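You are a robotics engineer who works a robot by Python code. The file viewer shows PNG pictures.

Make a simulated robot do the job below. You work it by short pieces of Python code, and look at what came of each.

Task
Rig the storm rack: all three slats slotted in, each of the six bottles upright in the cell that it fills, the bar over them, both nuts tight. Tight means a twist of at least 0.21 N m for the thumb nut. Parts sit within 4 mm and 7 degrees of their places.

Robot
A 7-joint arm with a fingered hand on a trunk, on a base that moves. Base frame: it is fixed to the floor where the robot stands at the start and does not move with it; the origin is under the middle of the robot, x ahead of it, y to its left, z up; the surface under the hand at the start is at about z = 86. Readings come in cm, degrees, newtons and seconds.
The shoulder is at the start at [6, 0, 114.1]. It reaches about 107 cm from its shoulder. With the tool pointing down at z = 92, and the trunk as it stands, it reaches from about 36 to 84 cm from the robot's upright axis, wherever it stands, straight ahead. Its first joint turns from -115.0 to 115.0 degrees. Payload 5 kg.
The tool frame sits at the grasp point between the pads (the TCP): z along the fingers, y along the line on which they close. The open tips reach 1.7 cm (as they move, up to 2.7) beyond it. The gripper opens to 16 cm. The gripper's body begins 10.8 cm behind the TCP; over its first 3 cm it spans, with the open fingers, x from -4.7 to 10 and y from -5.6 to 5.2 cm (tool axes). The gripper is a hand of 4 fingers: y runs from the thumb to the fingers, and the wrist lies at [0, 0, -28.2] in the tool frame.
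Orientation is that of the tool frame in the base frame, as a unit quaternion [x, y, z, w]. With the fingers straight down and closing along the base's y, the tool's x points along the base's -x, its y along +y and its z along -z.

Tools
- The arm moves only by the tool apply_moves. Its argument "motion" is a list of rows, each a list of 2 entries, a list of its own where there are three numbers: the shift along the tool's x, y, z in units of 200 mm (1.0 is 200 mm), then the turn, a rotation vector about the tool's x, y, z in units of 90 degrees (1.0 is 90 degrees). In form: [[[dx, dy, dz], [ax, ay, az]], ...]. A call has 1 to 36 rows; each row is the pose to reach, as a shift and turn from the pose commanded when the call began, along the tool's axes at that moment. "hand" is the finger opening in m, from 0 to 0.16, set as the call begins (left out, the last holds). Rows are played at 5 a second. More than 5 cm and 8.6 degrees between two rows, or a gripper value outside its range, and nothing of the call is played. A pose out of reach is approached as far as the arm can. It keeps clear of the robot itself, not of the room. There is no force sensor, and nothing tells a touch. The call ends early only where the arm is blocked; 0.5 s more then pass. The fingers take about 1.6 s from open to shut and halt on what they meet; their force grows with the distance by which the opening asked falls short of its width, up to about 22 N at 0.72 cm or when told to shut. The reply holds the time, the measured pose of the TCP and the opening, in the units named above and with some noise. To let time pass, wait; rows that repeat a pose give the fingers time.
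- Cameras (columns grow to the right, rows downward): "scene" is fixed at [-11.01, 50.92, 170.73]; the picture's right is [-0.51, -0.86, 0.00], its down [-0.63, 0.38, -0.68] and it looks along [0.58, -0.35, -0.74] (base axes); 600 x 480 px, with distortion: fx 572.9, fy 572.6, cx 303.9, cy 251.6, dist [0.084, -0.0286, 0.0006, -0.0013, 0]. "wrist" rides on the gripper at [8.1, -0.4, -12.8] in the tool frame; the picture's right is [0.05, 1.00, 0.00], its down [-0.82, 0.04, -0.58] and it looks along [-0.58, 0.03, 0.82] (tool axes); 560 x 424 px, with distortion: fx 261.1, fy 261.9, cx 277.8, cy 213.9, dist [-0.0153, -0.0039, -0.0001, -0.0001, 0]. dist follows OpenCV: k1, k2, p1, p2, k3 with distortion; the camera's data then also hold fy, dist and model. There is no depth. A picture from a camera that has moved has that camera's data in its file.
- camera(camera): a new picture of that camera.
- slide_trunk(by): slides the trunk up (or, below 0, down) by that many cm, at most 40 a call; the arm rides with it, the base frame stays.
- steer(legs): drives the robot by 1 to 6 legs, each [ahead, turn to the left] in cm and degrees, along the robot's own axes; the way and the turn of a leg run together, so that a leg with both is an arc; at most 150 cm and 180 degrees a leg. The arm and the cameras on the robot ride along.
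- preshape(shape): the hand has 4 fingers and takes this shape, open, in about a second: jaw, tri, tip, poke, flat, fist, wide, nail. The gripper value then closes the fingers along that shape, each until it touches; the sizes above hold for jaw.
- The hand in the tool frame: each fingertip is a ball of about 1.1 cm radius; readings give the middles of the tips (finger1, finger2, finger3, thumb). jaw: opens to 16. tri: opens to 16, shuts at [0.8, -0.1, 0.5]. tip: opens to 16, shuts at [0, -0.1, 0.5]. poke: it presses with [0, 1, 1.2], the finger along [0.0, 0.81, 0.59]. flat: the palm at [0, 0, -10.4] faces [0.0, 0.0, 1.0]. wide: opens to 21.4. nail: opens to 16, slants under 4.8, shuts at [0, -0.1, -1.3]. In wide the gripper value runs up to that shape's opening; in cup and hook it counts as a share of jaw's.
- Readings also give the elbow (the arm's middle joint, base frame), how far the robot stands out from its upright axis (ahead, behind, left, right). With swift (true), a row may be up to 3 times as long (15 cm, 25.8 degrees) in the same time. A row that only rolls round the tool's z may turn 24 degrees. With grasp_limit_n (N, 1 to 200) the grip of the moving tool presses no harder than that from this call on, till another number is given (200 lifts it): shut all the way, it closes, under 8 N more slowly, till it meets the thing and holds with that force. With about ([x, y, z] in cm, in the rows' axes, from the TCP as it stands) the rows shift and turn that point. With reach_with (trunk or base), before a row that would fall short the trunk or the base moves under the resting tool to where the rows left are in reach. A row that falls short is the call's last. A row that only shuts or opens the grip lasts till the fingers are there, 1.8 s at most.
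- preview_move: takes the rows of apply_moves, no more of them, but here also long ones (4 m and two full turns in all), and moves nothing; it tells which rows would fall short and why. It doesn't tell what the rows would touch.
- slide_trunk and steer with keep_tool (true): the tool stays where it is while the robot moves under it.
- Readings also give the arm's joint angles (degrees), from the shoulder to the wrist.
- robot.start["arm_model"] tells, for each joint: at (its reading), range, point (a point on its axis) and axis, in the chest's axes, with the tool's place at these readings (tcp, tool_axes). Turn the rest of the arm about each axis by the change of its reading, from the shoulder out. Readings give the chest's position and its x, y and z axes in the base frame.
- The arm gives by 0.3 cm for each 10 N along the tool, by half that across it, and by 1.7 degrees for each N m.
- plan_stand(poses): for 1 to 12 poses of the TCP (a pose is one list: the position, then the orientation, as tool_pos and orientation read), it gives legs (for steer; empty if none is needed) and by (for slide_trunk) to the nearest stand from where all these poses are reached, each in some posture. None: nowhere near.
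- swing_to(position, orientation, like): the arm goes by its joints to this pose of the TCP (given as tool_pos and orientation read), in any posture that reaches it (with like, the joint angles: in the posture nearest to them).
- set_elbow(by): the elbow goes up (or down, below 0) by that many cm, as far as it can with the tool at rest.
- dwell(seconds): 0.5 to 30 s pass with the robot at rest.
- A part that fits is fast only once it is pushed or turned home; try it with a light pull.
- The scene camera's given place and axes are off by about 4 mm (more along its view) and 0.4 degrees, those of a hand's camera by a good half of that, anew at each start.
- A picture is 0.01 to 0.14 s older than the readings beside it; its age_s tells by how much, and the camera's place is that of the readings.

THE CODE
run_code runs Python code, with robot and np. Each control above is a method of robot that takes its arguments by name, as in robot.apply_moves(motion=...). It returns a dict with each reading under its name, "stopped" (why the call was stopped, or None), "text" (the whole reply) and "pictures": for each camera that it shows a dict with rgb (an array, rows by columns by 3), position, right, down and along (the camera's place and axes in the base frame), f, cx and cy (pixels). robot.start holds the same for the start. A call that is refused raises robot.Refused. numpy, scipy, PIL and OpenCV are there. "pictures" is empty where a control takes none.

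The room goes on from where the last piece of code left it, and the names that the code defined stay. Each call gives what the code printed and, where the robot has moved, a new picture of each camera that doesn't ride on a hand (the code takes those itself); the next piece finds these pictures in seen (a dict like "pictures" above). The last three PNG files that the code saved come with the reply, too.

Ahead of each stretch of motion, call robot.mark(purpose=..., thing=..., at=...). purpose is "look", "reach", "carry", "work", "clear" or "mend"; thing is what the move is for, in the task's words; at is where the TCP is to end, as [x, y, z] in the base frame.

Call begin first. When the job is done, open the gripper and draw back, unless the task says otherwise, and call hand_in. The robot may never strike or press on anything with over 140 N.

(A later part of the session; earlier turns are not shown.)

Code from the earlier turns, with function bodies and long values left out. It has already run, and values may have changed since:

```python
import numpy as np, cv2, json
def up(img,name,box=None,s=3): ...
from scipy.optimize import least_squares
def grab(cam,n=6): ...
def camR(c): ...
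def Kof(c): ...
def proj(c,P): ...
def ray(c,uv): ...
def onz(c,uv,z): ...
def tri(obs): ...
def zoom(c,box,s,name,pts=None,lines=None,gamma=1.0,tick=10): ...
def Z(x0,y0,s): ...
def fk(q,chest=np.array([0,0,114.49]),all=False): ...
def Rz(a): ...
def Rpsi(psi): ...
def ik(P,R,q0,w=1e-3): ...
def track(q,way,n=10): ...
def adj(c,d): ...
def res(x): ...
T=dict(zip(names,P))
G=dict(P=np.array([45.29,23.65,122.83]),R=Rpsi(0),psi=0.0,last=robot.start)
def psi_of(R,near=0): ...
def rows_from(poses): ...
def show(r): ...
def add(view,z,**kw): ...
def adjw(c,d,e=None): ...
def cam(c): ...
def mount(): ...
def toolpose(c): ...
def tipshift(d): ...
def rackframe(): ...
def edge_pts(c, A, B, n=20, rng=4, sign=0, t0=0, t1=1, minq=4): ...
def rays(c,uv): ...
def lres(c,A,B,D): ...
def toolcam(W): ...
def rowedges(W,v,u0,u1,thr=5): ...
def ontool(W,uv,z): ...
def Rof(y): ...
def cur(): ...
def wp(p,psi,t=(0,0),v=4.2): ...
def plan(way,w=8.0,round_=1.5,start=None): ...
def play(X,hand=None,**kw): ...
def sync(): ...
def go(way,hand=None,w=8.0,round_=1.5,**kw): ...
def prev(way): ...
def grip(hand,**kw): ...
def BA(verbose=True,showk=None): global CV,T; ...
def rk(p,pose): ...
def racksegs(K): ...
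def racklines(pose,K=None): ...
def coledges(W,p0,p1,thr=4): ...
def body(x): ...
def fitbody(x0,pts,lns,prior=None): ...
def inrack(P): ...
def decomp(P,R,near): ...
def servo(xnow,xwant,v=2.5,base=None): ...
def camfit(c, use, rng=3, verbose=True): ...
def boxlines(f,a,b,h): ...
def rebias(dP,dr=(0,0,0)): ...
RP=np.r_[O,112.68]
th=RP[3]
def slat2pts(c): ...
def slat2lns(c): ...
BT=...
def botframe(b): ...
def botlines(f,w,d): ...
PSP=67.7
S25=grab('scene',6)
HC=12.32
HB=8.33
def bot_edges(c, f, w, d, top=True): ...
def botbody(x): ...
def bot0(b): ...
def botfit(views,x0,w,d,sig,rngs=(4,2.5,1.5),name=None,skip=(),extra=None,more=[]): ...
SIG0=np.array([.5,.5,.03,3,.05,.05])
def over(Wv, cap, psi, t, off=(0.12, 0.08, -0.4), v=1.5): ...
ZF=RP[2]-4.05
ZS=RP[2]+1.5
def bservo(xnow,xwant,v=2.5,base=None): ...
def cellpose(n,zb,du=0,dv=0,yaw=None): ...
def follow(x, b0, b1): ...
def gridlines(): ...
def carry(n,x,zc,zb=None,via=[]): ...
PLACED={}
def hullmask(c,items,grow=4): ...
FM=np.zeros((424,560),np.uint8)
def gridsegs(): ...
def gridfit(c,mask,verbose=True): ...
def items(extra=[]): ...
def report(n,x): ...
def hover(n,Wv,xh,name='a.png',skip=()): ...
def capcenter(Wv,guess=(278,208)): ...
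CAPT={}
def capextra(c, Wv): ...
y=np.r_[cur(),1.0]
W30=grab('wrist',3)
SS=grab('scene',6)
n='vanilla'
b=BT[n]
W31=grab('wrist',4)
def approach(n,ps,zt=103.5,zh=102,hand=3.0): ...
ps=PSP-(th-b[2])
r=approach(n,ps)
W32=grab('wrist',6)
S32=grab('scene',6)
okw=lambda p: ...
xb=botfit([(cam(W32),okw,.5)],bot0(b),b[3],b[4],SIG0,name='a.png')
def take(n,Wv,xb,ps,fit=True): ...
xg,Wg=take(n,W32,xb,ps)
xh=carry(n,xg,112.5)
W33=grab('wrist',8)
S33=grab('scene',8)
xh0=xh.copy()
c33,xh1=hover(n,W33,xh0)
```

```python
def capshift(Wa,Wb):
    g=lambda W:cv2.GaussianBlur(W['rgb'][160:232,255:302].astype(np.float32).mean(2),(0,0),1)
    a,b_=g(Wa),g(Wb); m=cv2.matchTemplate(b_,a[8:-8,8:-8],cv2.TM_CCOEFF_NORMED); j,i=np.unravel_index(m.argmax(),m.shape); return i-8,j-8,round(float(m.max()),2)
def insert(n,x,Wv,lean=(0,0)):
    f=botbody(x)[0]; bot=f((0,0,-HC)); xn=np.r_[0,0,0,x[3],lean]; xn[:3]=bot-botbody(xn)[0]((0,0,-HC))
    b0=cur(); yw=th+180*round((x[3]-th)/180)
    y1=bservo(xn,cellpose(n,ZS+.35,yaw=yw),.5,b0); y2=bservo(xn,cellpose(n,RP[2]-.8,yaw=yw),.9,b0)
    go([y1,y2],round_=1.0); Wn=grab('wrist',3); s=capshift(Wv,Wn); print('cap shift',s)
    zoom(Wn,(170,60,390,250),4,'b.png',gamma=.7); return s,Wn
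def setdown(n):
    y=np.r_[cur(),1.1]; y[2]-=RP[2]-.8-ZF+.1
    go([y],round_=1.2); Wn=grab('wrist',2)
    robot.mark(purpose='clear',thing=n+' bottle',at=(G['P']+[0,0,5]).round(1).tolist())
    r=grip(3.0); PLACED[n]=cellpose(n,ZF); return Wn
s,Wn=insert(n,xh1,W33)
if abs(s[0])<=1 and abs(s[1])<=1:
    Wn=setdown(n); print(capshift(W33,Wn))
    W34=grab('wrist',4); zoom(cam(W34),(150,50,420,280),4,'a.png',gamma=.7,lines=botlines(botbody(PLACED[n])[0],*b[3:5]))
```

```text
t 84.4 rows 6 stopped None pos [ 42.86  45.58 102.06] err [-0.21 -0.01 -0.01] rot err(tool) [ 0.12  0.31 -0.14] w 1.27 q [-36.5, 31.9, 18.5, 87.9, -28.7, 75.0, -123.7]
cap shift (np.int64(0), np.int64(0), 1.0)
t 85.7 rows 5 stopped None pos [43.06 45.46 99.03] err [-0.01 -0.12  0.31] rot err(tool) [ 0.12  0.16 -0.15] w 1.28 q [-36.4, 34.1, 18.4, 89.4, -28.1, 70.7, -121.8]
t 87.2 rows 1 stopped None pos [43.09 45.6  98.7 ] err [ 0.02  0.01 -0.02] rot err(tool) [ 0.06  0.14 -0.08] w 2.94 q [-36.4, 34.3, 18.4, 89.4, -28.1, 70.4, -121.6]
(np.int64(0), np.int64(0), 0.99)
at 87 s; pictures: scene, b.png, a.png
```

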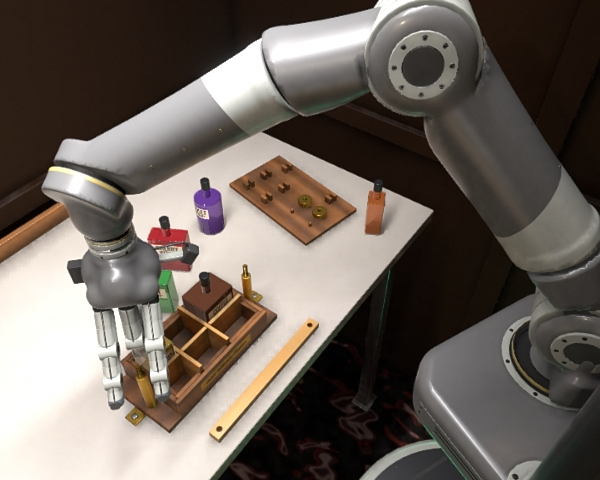

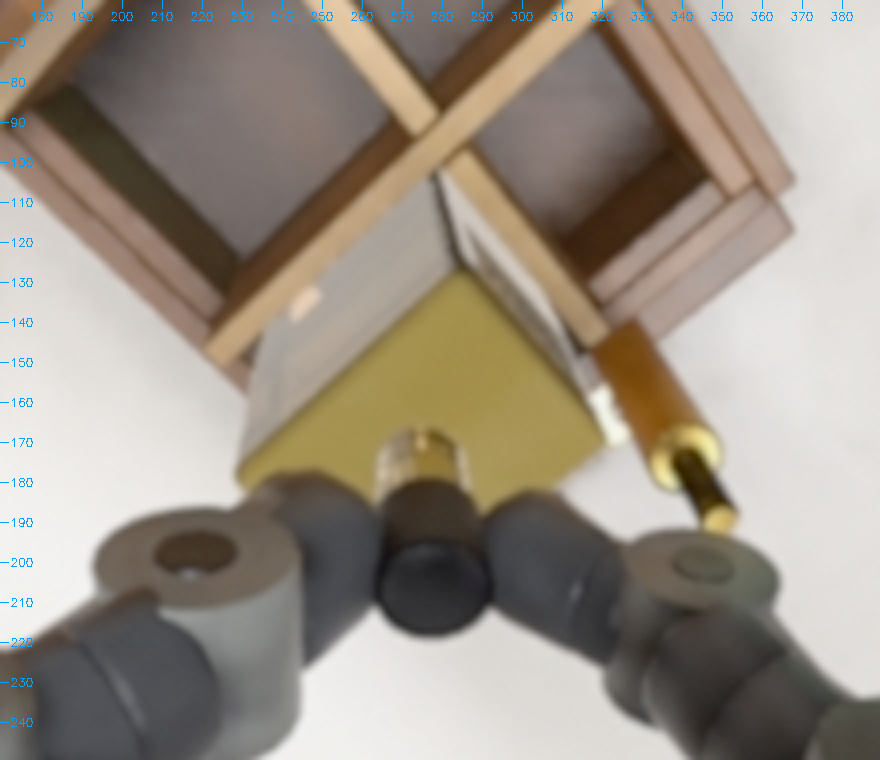

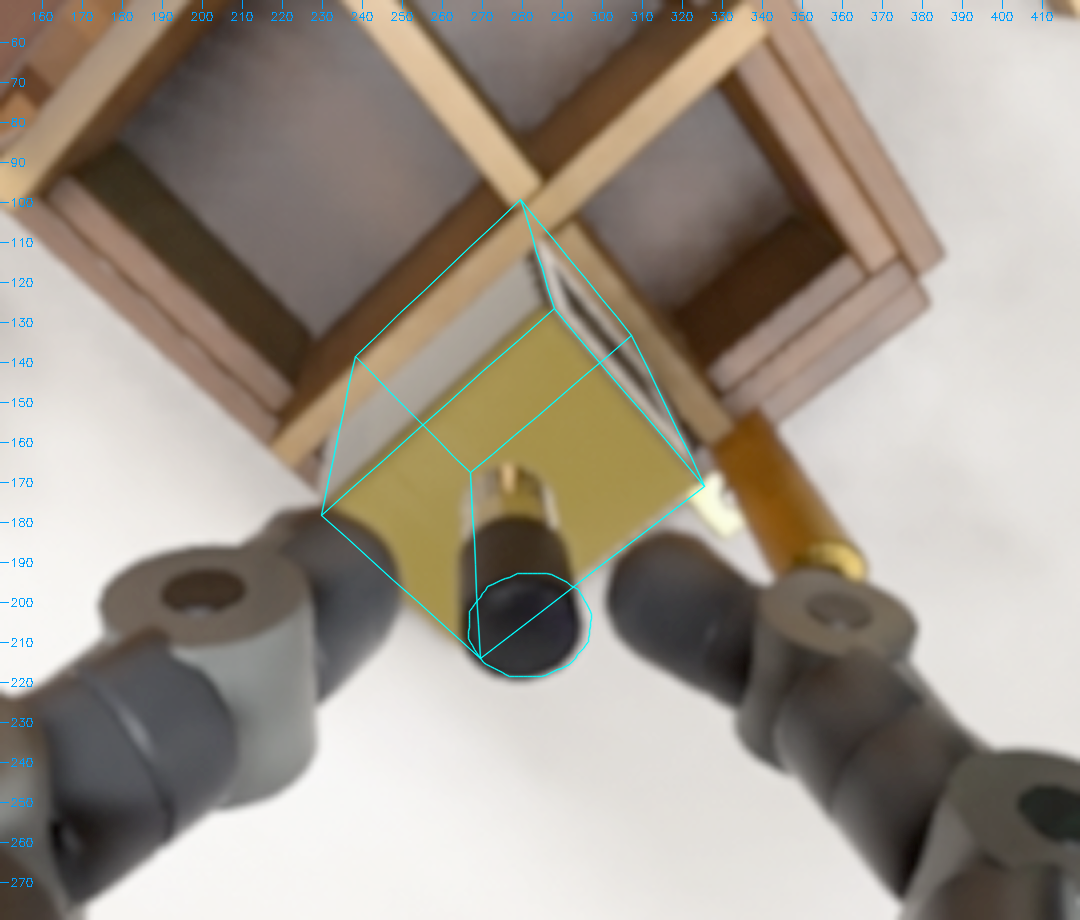

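```python
def cylfit(c,x0,d,sig,ok,name=None,extra=None,more=[]):
    x=np.r_[x0,0.]; x0=np.array(x0,float)
    def segs(x):
        f,Rl,t=botbody(x); r=d/2+x[6]/2; S=[]; cl=Rl.T@(c['position']-t)
        for k,a in enumerate(np.radians(np.arange(0,360,10))):
            n=np.array([np.cos(a),np.sin(a),0]); tt=np.array([-n[1],n[0],0])*.05
            S.append(('t',k,f(r*n-tt+[0,0,HB-HC]),f(r*n+tt+[0,0,HB-HC])))
            S.append(('b' if n@(cl-r*n)>1 else None,k,f(r*n-tt+[0,0,-HC]),f(r*n+tt+[0,0,-HC])))
            S.append(('c' if n@cl<-2 else None,k,f(.83*n-tt),f(.83*n+tt)))
        return S
    for rng in (4,2.5,1.5):
        D=[]
        for i,(k,j,A,B) in enumerate(segs(x)):
            if k is None: continue
            uv=edge_pts(c,A,B,1,rng,0,.5,.5,3.5)
            if len(uv) and (ok(uv[0]) or (k=='c' and abs(uv[0][0]-278)<9)): D.append((i,k,rays(c,uv)))
        rob=lambda r:r/(1+r*r/2)**.35
        def raw(x): S=segs(x); return np.array([lres(c,S[i][2],S[i][3],dd)[0] for i,k,dd in D])
        s=least_squares(lambda x:np.concatenate([(x[:6]-x0)/sig,[x[6]/.08],rob(raw(x)/.5)]+([extra(botbody(x)[0])] if extra else [])),x); x=s.x
    e=raw(x); print('cyl',x,{k:(sum(q[1]==k for q in D),e[[q[1]==k for q in D]].std().round(2)) for k in set(q[1] for q in D)})
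    if name:
        S=segs(x); ln=[(S[i][2],S[(i+3)%len(S)][2]) for i in range(len(S)) if S[i][0]]
        zoom(c,(200,70,360,240),5,name,lines=ln+more,gamma=.7)
    return x[:6]
n='violet'; b=BT[n]; ps=G['psi']; r=approach(n,ps)
W35=grab('wrist',6); S35=grab('scene',6)
xb=cylfit(cam(W35),bot0(b),5.2,np.array([.5,.5,.03,.01,.05,.05]),okw,name='a.png')
zoom(cam(S35),(90,130,290,400),4,'b.png',gamma=.7,lines=sum([botlines(botbody(x)[0],*BT[k][3:5]) for k,x in PLACED.items()],[]))
```

```text
t 90.4 rows 14 stopped None pos [ 70.55  23.24 102.09] err [ 0.08 -0.16  0.09] rot err(tool) [0.1  0.17 0.18] w 2.95 q [-12.1, 47.6, 13.7, 60.1, -35.1, 90.1, -161.0]
cyl [70.51 23.19 98.36  0.    0.   -0.01  0.13] {'c': (11, np.float64(0.11)), 'b': (12, np.float64(0.6)), 't': (26, np.float64(0.23))}
at 90 s; pictures: scene, a.png, b.png
```

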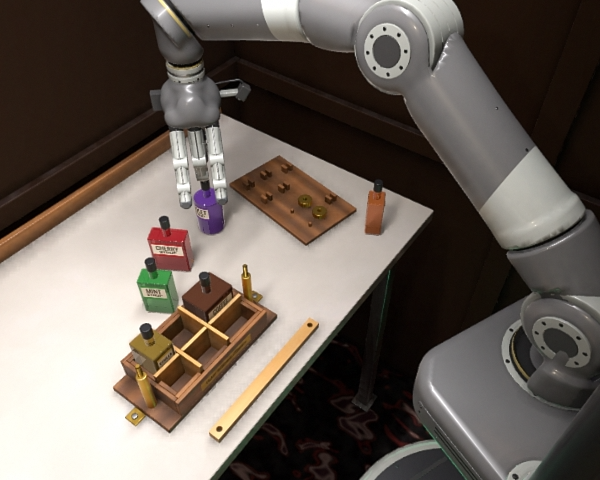

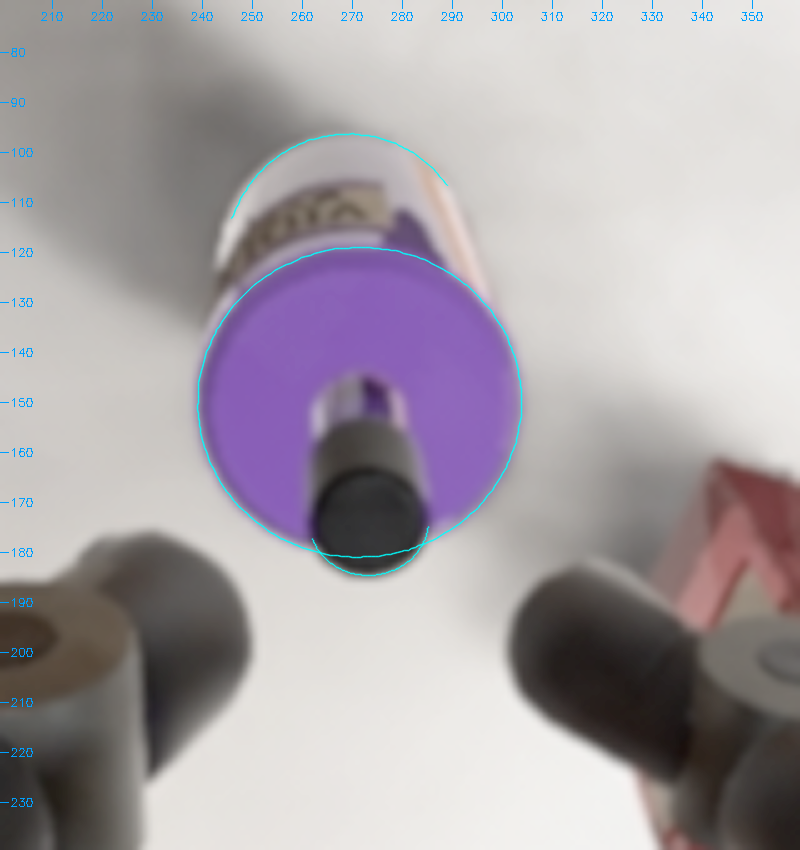

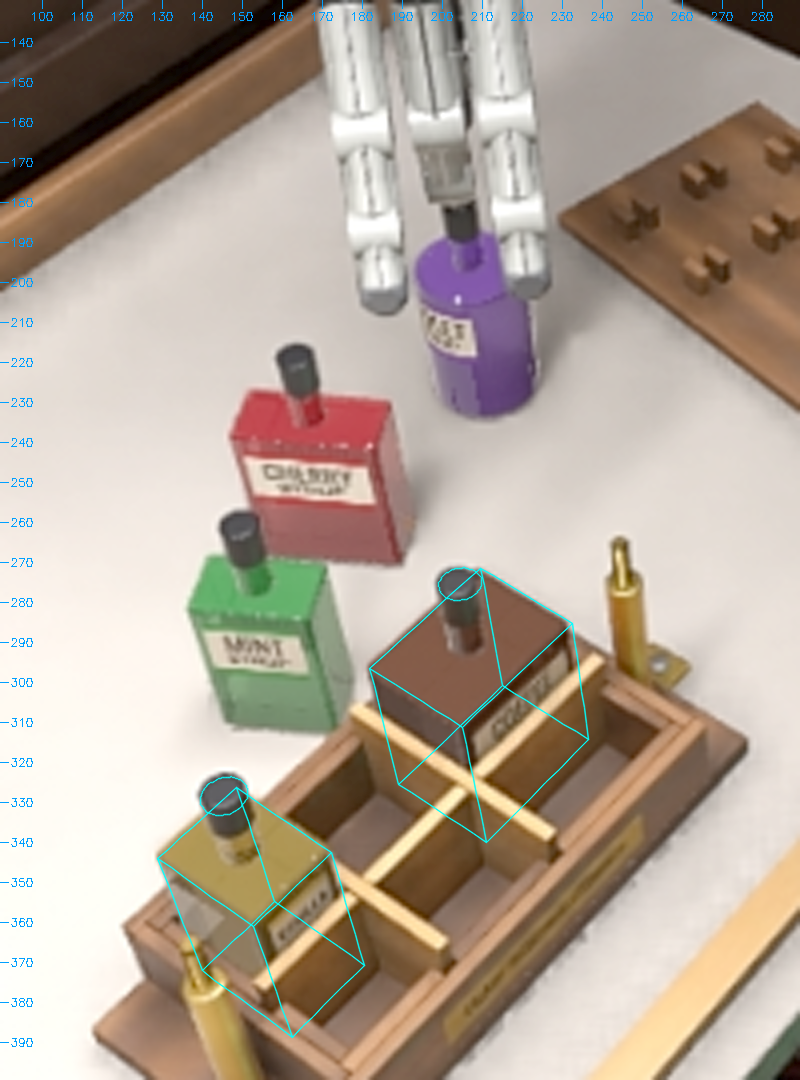

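```python
b[3:5]=[5.3,5.3]; xb[3]=197.5
xg,Wg=take(n,W35,xb,ps,fit=False)
c=cam(Wg); xg=cylfit(c,xb,5.3,np.array([.15,.15,.03,.01,.1,.1]),okw,name='g.png')
CAPT['mid']=camR(c)@(botbody(xg)[0]((0,0,-.9))-c['position']); xg[:3]-=toolpose(Wg)[0]-G['P']
xh=carry(n,xg,112.5)
W36=grab('wrist',8); S36=grab('scene',8)
xh0=xh.copy(); xh0[:3]+=toolpose(W36)[0]-G['P']
c=cam(W36); c36=gridfit(c,hullmask(c,items([(xh0,5.3,5.3)]))|FM)
xh1=cylfit(c36,xh0,5.3,np.array([.3,.3,.1,.01,1.5,1.5]),okw,name='a.png',extra=capextra(c36,W36),more=gridlines()); report(n,xh1)
zoom(cam(S36),(90,210,250,370),6,'b.png',gamma=.7)
```

```text
t 91.7 rows 5 stopped None pos [70.4  23.43 97.98] err [-0.12  0.03  0.11] rot err(tool) [0.11 0.09 0.17] w 2.95 q [-12.7, 49.4, 12.3, 63.0, -32.1, 83.9, -158.8]
t 93.2 rows 1 stopped None pos [70.33 23.54 97.82] err [-0.19  0.14 -0.05] rot err(tool) [0.05 0.23 0.23] w 1.43 q [-12.6, 49.4, 12.3, 63.1, -32.1, 83.8, -158.8]
[[3.01, 11.16, -0.38], [-0.02, 1.48, 0.62], [-2.97, 11.18, -0.35], [0.01, -1.92, 0.36]]
cyl [ 70.33  23.4   98.37 197.5    0.07  -0.06   0.01] {'c': (9, np.float64(0.07)), 'b': (13, np.float64(0.56)), 't': (17, np.float64(0.4))}
t 98.5 rows 23 stopped None pos [ 45.1   40.39 105.58] err [0.06 0.17 0.27] rot err(tool) [ 0.25  0.04 -0.22] w 1.43 q [-42.7, 22.4, 3.2, 95.9, -19.0, 69.6, -47.5]
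grid [ 0.02  0.12 -0.03  0.02 -0.02  0.03 -0.09 -0.01 -0.  ] oN:20 -0.2/0.1 | oR:3 -0.8/0.7 | oL:18 -0.4/0.6 | iN:21 -0.0/0.3 | iR:9 0.2/0.1 | iL:9 0.2/0.2 | L-:1 0.4/0.0 | L+:22 0.1/0.2 | A-:11 0.1/0.3 | A+:10 -0.1/0.2 | B-:11 -0.0/0.2 | B+:11 0.0/0.2
cyl [ 44.96  40.52 106.13 112.68   0.82  -0.11   0.11] {'c': (8, np.float64(0.12)), 'b': (13, np.float64(0.38)), 't': (16, np.float64(0.66))}
violet bottom off cell [ 0.08 -0.2 ] above floor 6.83 shoulder off [ 0.2  -0.18] yaw off 0.0 lean [ 0.82 -0.11]
at 99 s; pictures: scene, g.png, a.png, b.png
```

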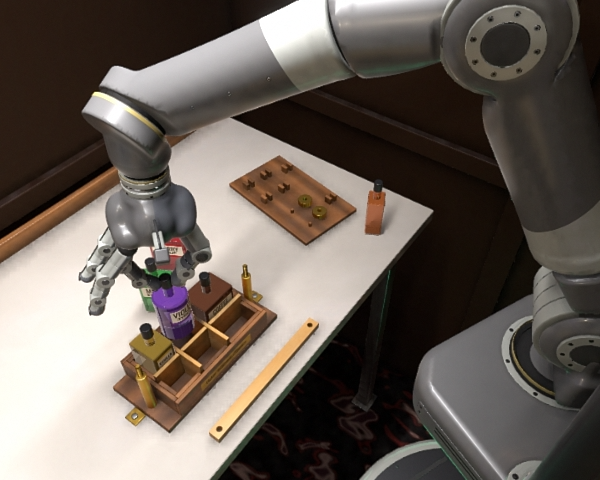

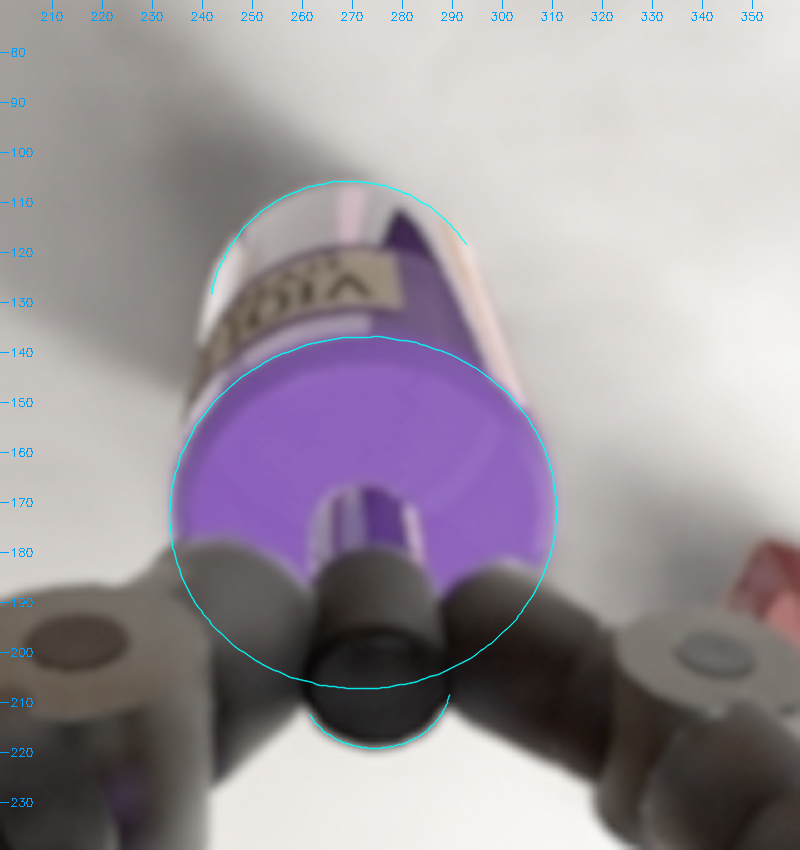

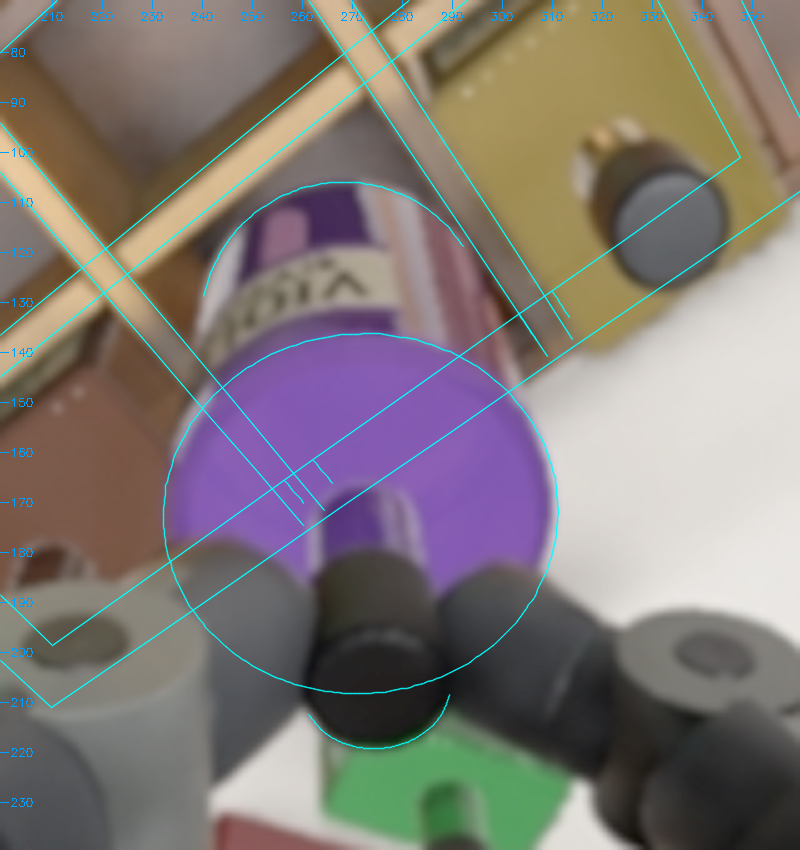

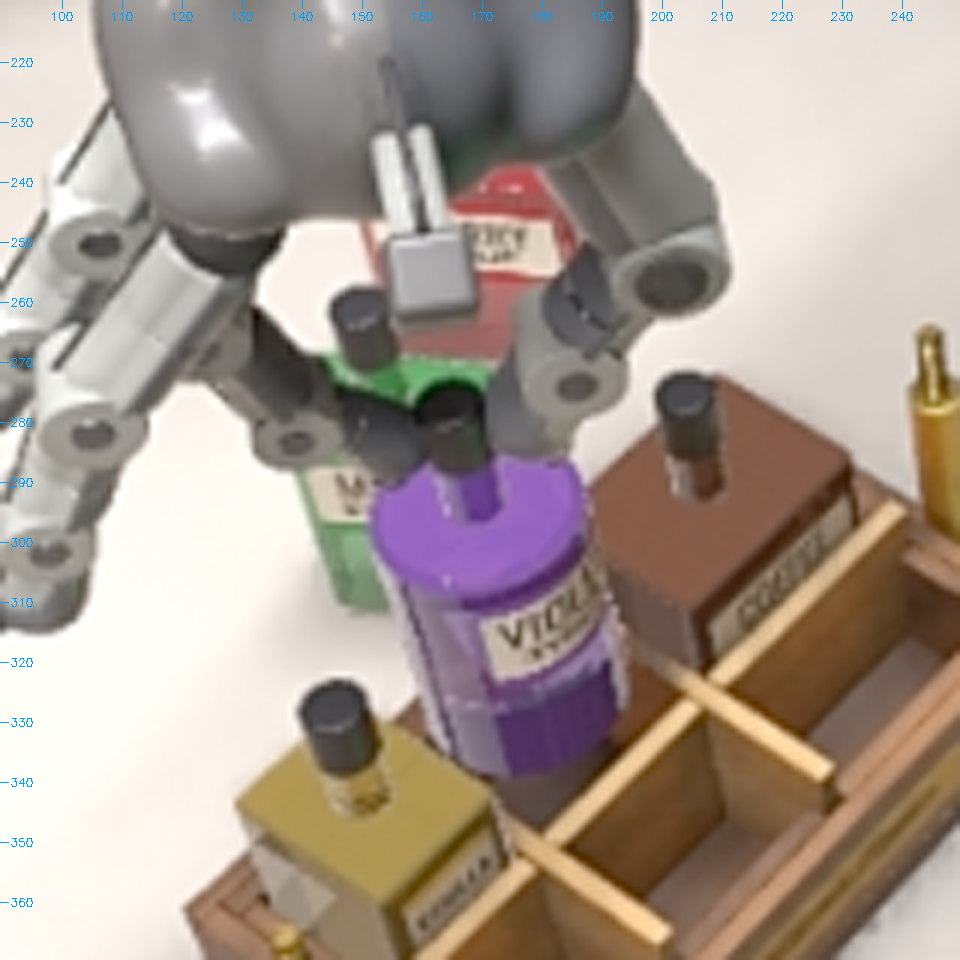

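```python
def setdown(n):
    y=np.r_[cur(),1.1]; y[2]-=RP[2]-.8-ZF-.03
    go([y],round_=1.2); Wn=grab('wrist',2)
    robot.mark(purpose='clear',thing=n+' bottle',at=(G['P']+[0,0,5]).round(1).tolist())
    r=grip(3.0); PLACED[n]=cellpose(n,ZF); return Wn
xh1[:2]+=(Rz(th)@[.02,.03,0])[:2]
s,Wn=insert(n,xh1,W36,lean=(.4,0))
assert abs(s[0])<=1 and abs(s[1])<=1
Wn=setdown(n); print(capshift(W36,Wn))
n='cherry'; b=BT[n]; ps=PSP-(th-b[2]); r=approach(n,ps)
W37=grab('wrist',6); S37=grab('scene',6)
xb=botfit([(cam(W37),okw,.5)],bot0(b),b[3],b[4],SIG0,name='a.png')
zoom(cam(S37),(90,170,290,400),4,'b.png',gamma=.7,lines=sum([botlines(botbody(x)[0],*BT[k][3:5]) for k,x in PLACED.items()],[]))
```

```text
t 100.2 rows 6 stopped None pos [ 44.84  40.   101.79] err [-0.12  0.01  0.06] rot err(tool) [-0.05 -0.04 -0.15] w 1.38 q [-41.9, 24.0, 3.6, 99.5, -16.5, 62.9, -46.0]
cap shift (np.int64(0), np.int64(-1), 0.97)
t 101.4 rows 5 stopped None pos [44.86 39.97 99.07] err [-0.1  -0.02  0.56] rot err(tool) [-0.22 -0.07  0.  ] w 1.39 q [-41.8, 26.1, 3.8, 100.9, -15.4, 58.6, -44.5]
t 102.9 rows 1 stopped None pos [44.83 39.93 98.62] err [-0.12 -0.06  0.11] rot err(tool) [-0.12 -0.05 -0.13] w 2.89 q [-41.8, 26.3, 3.8, 101.1, -15.3, 58.2, -44.4]
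(np.int64(1), np.int64(0), 0.98)
t 105.9 rows 10 stopped None pos [ 64.45  34.06 101.95] err [-0.09 -0.01 -0.05] rot err(tool) [ 0.16  0.31 -0.08] w 2.89 q [-25.2, 42.7, 6.7, 68.2, -25.0, 81.1, -90.5]
bottle [64.48 34.   98.35 53.42  0.    0.02  0.08] sd [0.02 0.01 0.03 0.34 0.05 0.05]
   0t0:7 0.2/0.3 | 0v0:5 0.1/0.7 | 0t1:2 -0.7/0.0 | 0t2:12 0.1/0.8 | 0b2:12 0.2/0.1 | 0v2:7 -0.8/0.6 | 0t3:9 0.0/0.1 | 0b3:3 -0.0/0.7
at 106 s; pictures: scene, a.png, b.png
```

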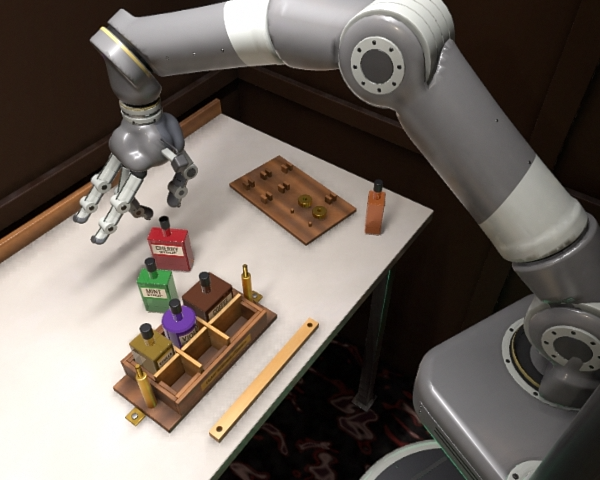

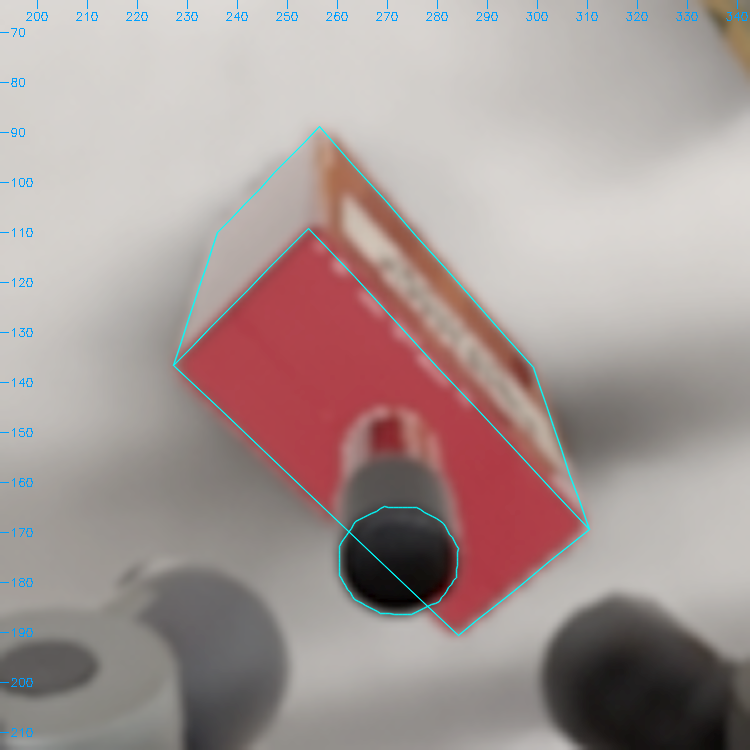

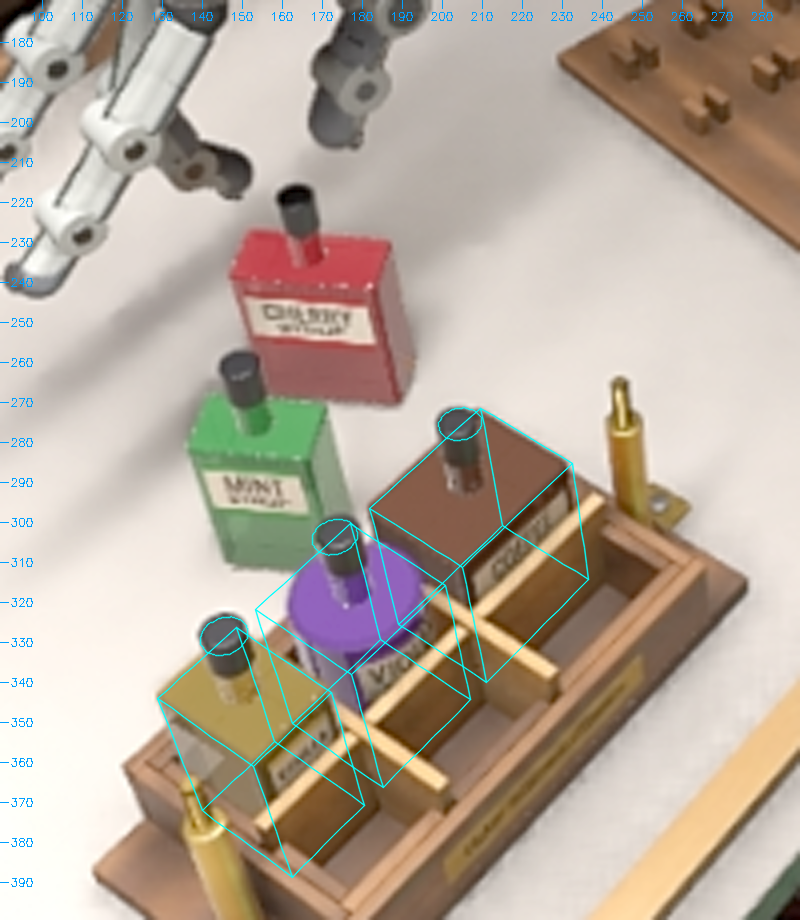

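```python
ZF=87.18
for k in PLACED: PLACED[k]=cellpose(k,ZF)
def truez(): return (sync()[0][2]+G['last']['tool_pos'][2])/2
def setdown(n):
    y=np.r_[cur(),1.1]; y[2]-=truez()-(ZG+1.12)
    go([y],round_=1.2); Wn=grab('wrist',2)
    robot.mark(purpose='clear',thing=n+' bottle',at=(G['P']+[0,0,5]).round(1).tolist())
    r=grip(3.0); PLACED[n]=cellpose(n,ZF); return Wn
b[3:5]=[6.8,3.12]
xg,Wg=take(n,W37,xb,ps); ZG=truez(); lean0=xg[4:6].copy()
xg[4:6]=0; xg[:3]=xb[:3]-(toolpose(Wg)[0]-G['P']); xg[3]=(xg[3]+xb[3])/2
xh=carry(n,xg,113)
W38=grab('wrist',8); S38=grab('scene',8)
xh0=xh.copy(); xh0[:3]+=toolpose(W38)[0]-G['P']
c38,xh1=hover(n,W38,xh0); report(n,xh1); print(capshift(Wg,W38))
zoom(cam(S38),(130,220,290,380),6,'b.png',gamma=.7,lines=botlines(botbody(xh1)[0],b[3],b[4]))
```

```text
t 107.4 rows 5 stopped None pos [64.66 34.02 97.89] err [ 0.01  0.06 -0.1 ] rot err(tool) [ 0.09  0.3  -0.16] w 2.89 q [-24.8, 45.0, 7.0, 70.3, -23.6, 75.6, -88.6]
t 109.6 rows 1 stopped None pos [64.56 33.75 97.97] err [-0.09 -0.21 -0.03] rot err(tool) [ 0.09  0.29 -0.03] w 1.29 q [-24.7, 44.9, 7.0, 70.5, -23.5, 75.5, -88.6]
[[2.97, 10.17, 0.22], [0.0, 1.64, 0.62], [-2.96, 9.84, 0.27], [0.06, -1.79, 0.41]]
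bottle [64.44 33.79 98.35 53.38  0.33 -0.46 -0.02] sd [0.03 0.02 0.03 0.33 0.13 0.14]
   0t0:2 0.1/0.0 | 0v0:5 0.4/0.2 | 0t2:10 0.5/0.6 | 0b2:12 -0.1/0.2 | 0v2:8 -0.4/0.7 | 0t3:11 0.0/0.1 | 0b3:8 0.1/0.2
t 114.0 rows 20 stopped None pos [ 43.01  31.5  105.45] err [-0.01 -0.09 -0.02] rot err(tool) [ 0.07  0.18 -0.22] w 1.27 q [-22.6, 15.5, 18.9, 106.9, -22.3, 70.4, -134.4]
grid [ 0.27  0.13  0.06  0.03 -0.06 -0.02  0.   -0.    0.  ] oN:21 -0.0/0.2 | oR:24 0.0/0.7 | oL:1 -0.1/0.0 | iN:13 -1.4/1.6 | iR:2 -0.8/0.1 | A+:1 -0.0/0.0 | B+:1 0.0/0.0
bottle [ 43.38  31.7  105.95 112.15   0.62   3.72   0.1 ] sd [0.02 0.03 0.05 0.34 0.15 0.14]
   0t0:2 0.4/0.0 | 0v0:10 -0.6/0.2 | 0t2:10 -0.1/0.2 | 0b2:12 0.3/0.3 | 0v2:3 -1.2/1.3 | 0t3:11 -0.1/0.2 | 0b3:8 -0.2/0.6
cherry bottom off cell [-0.31  0.2 ] above floor 6.67 shoulder off [-0.23 -0.34] yaw off -0.53 lean [0.62 3.72]
(np.int64(2), np.int64(0), 0.88)
at 114 s; pictures: scene, g.png, a.png, b.png
```

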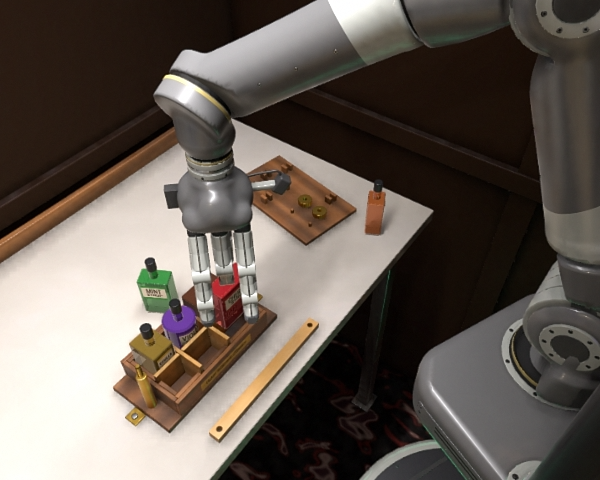

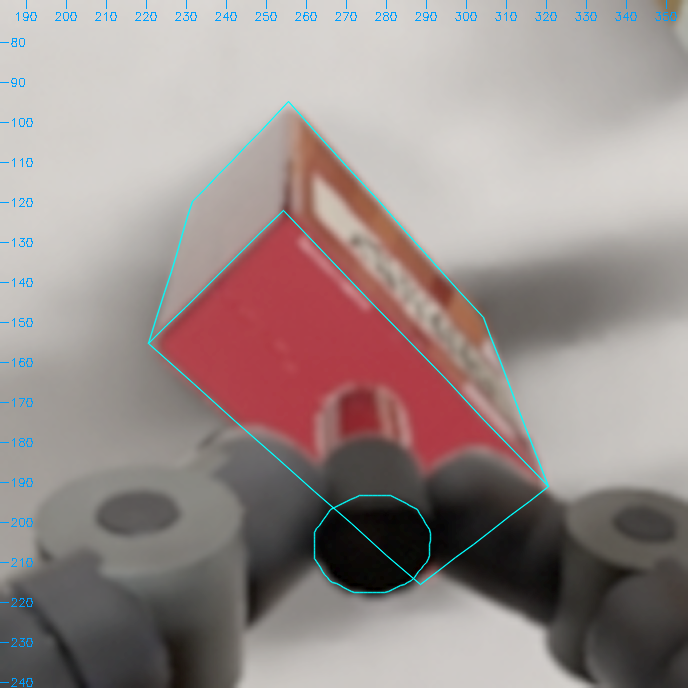

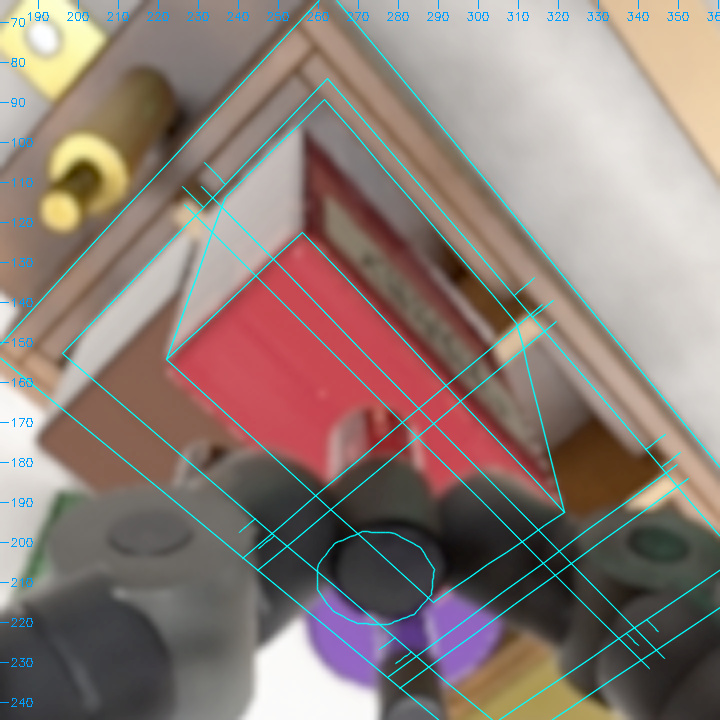

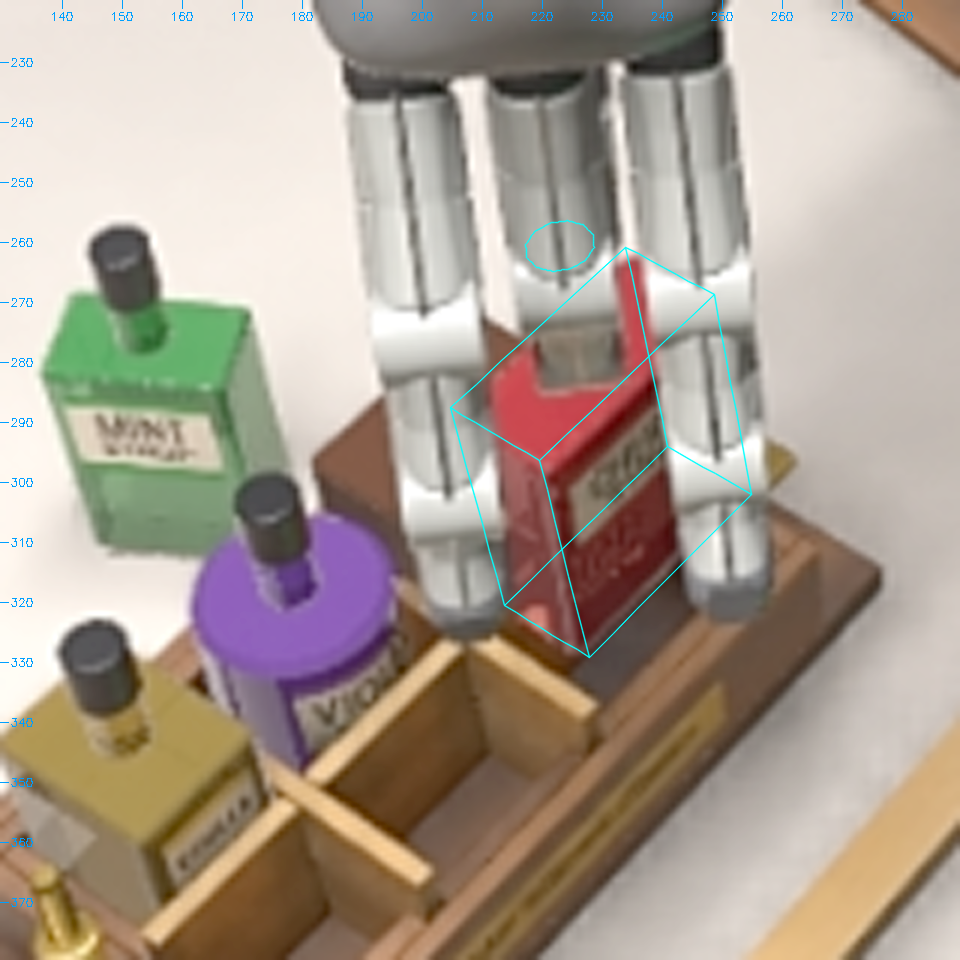

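```python
c=cam(W38)
zoom(c,(150,40,400,240),6,'a.png',gamma=.7,lines=gridlines(),pts=[T['studR'],T['shR'],T['screwR']])
zoom(c,(150,40,400,240),6,'b.png',gamma=.7)
print(toolpose(W38)[0],G['last']['tool_pos'],G['P'])
```

```text
[ 43.01  31.5  105.45] [42.92, 31.5, 105.42] [ 43.02  31.59 105.47]
at 114 s; pictures: a.png, b.png
```

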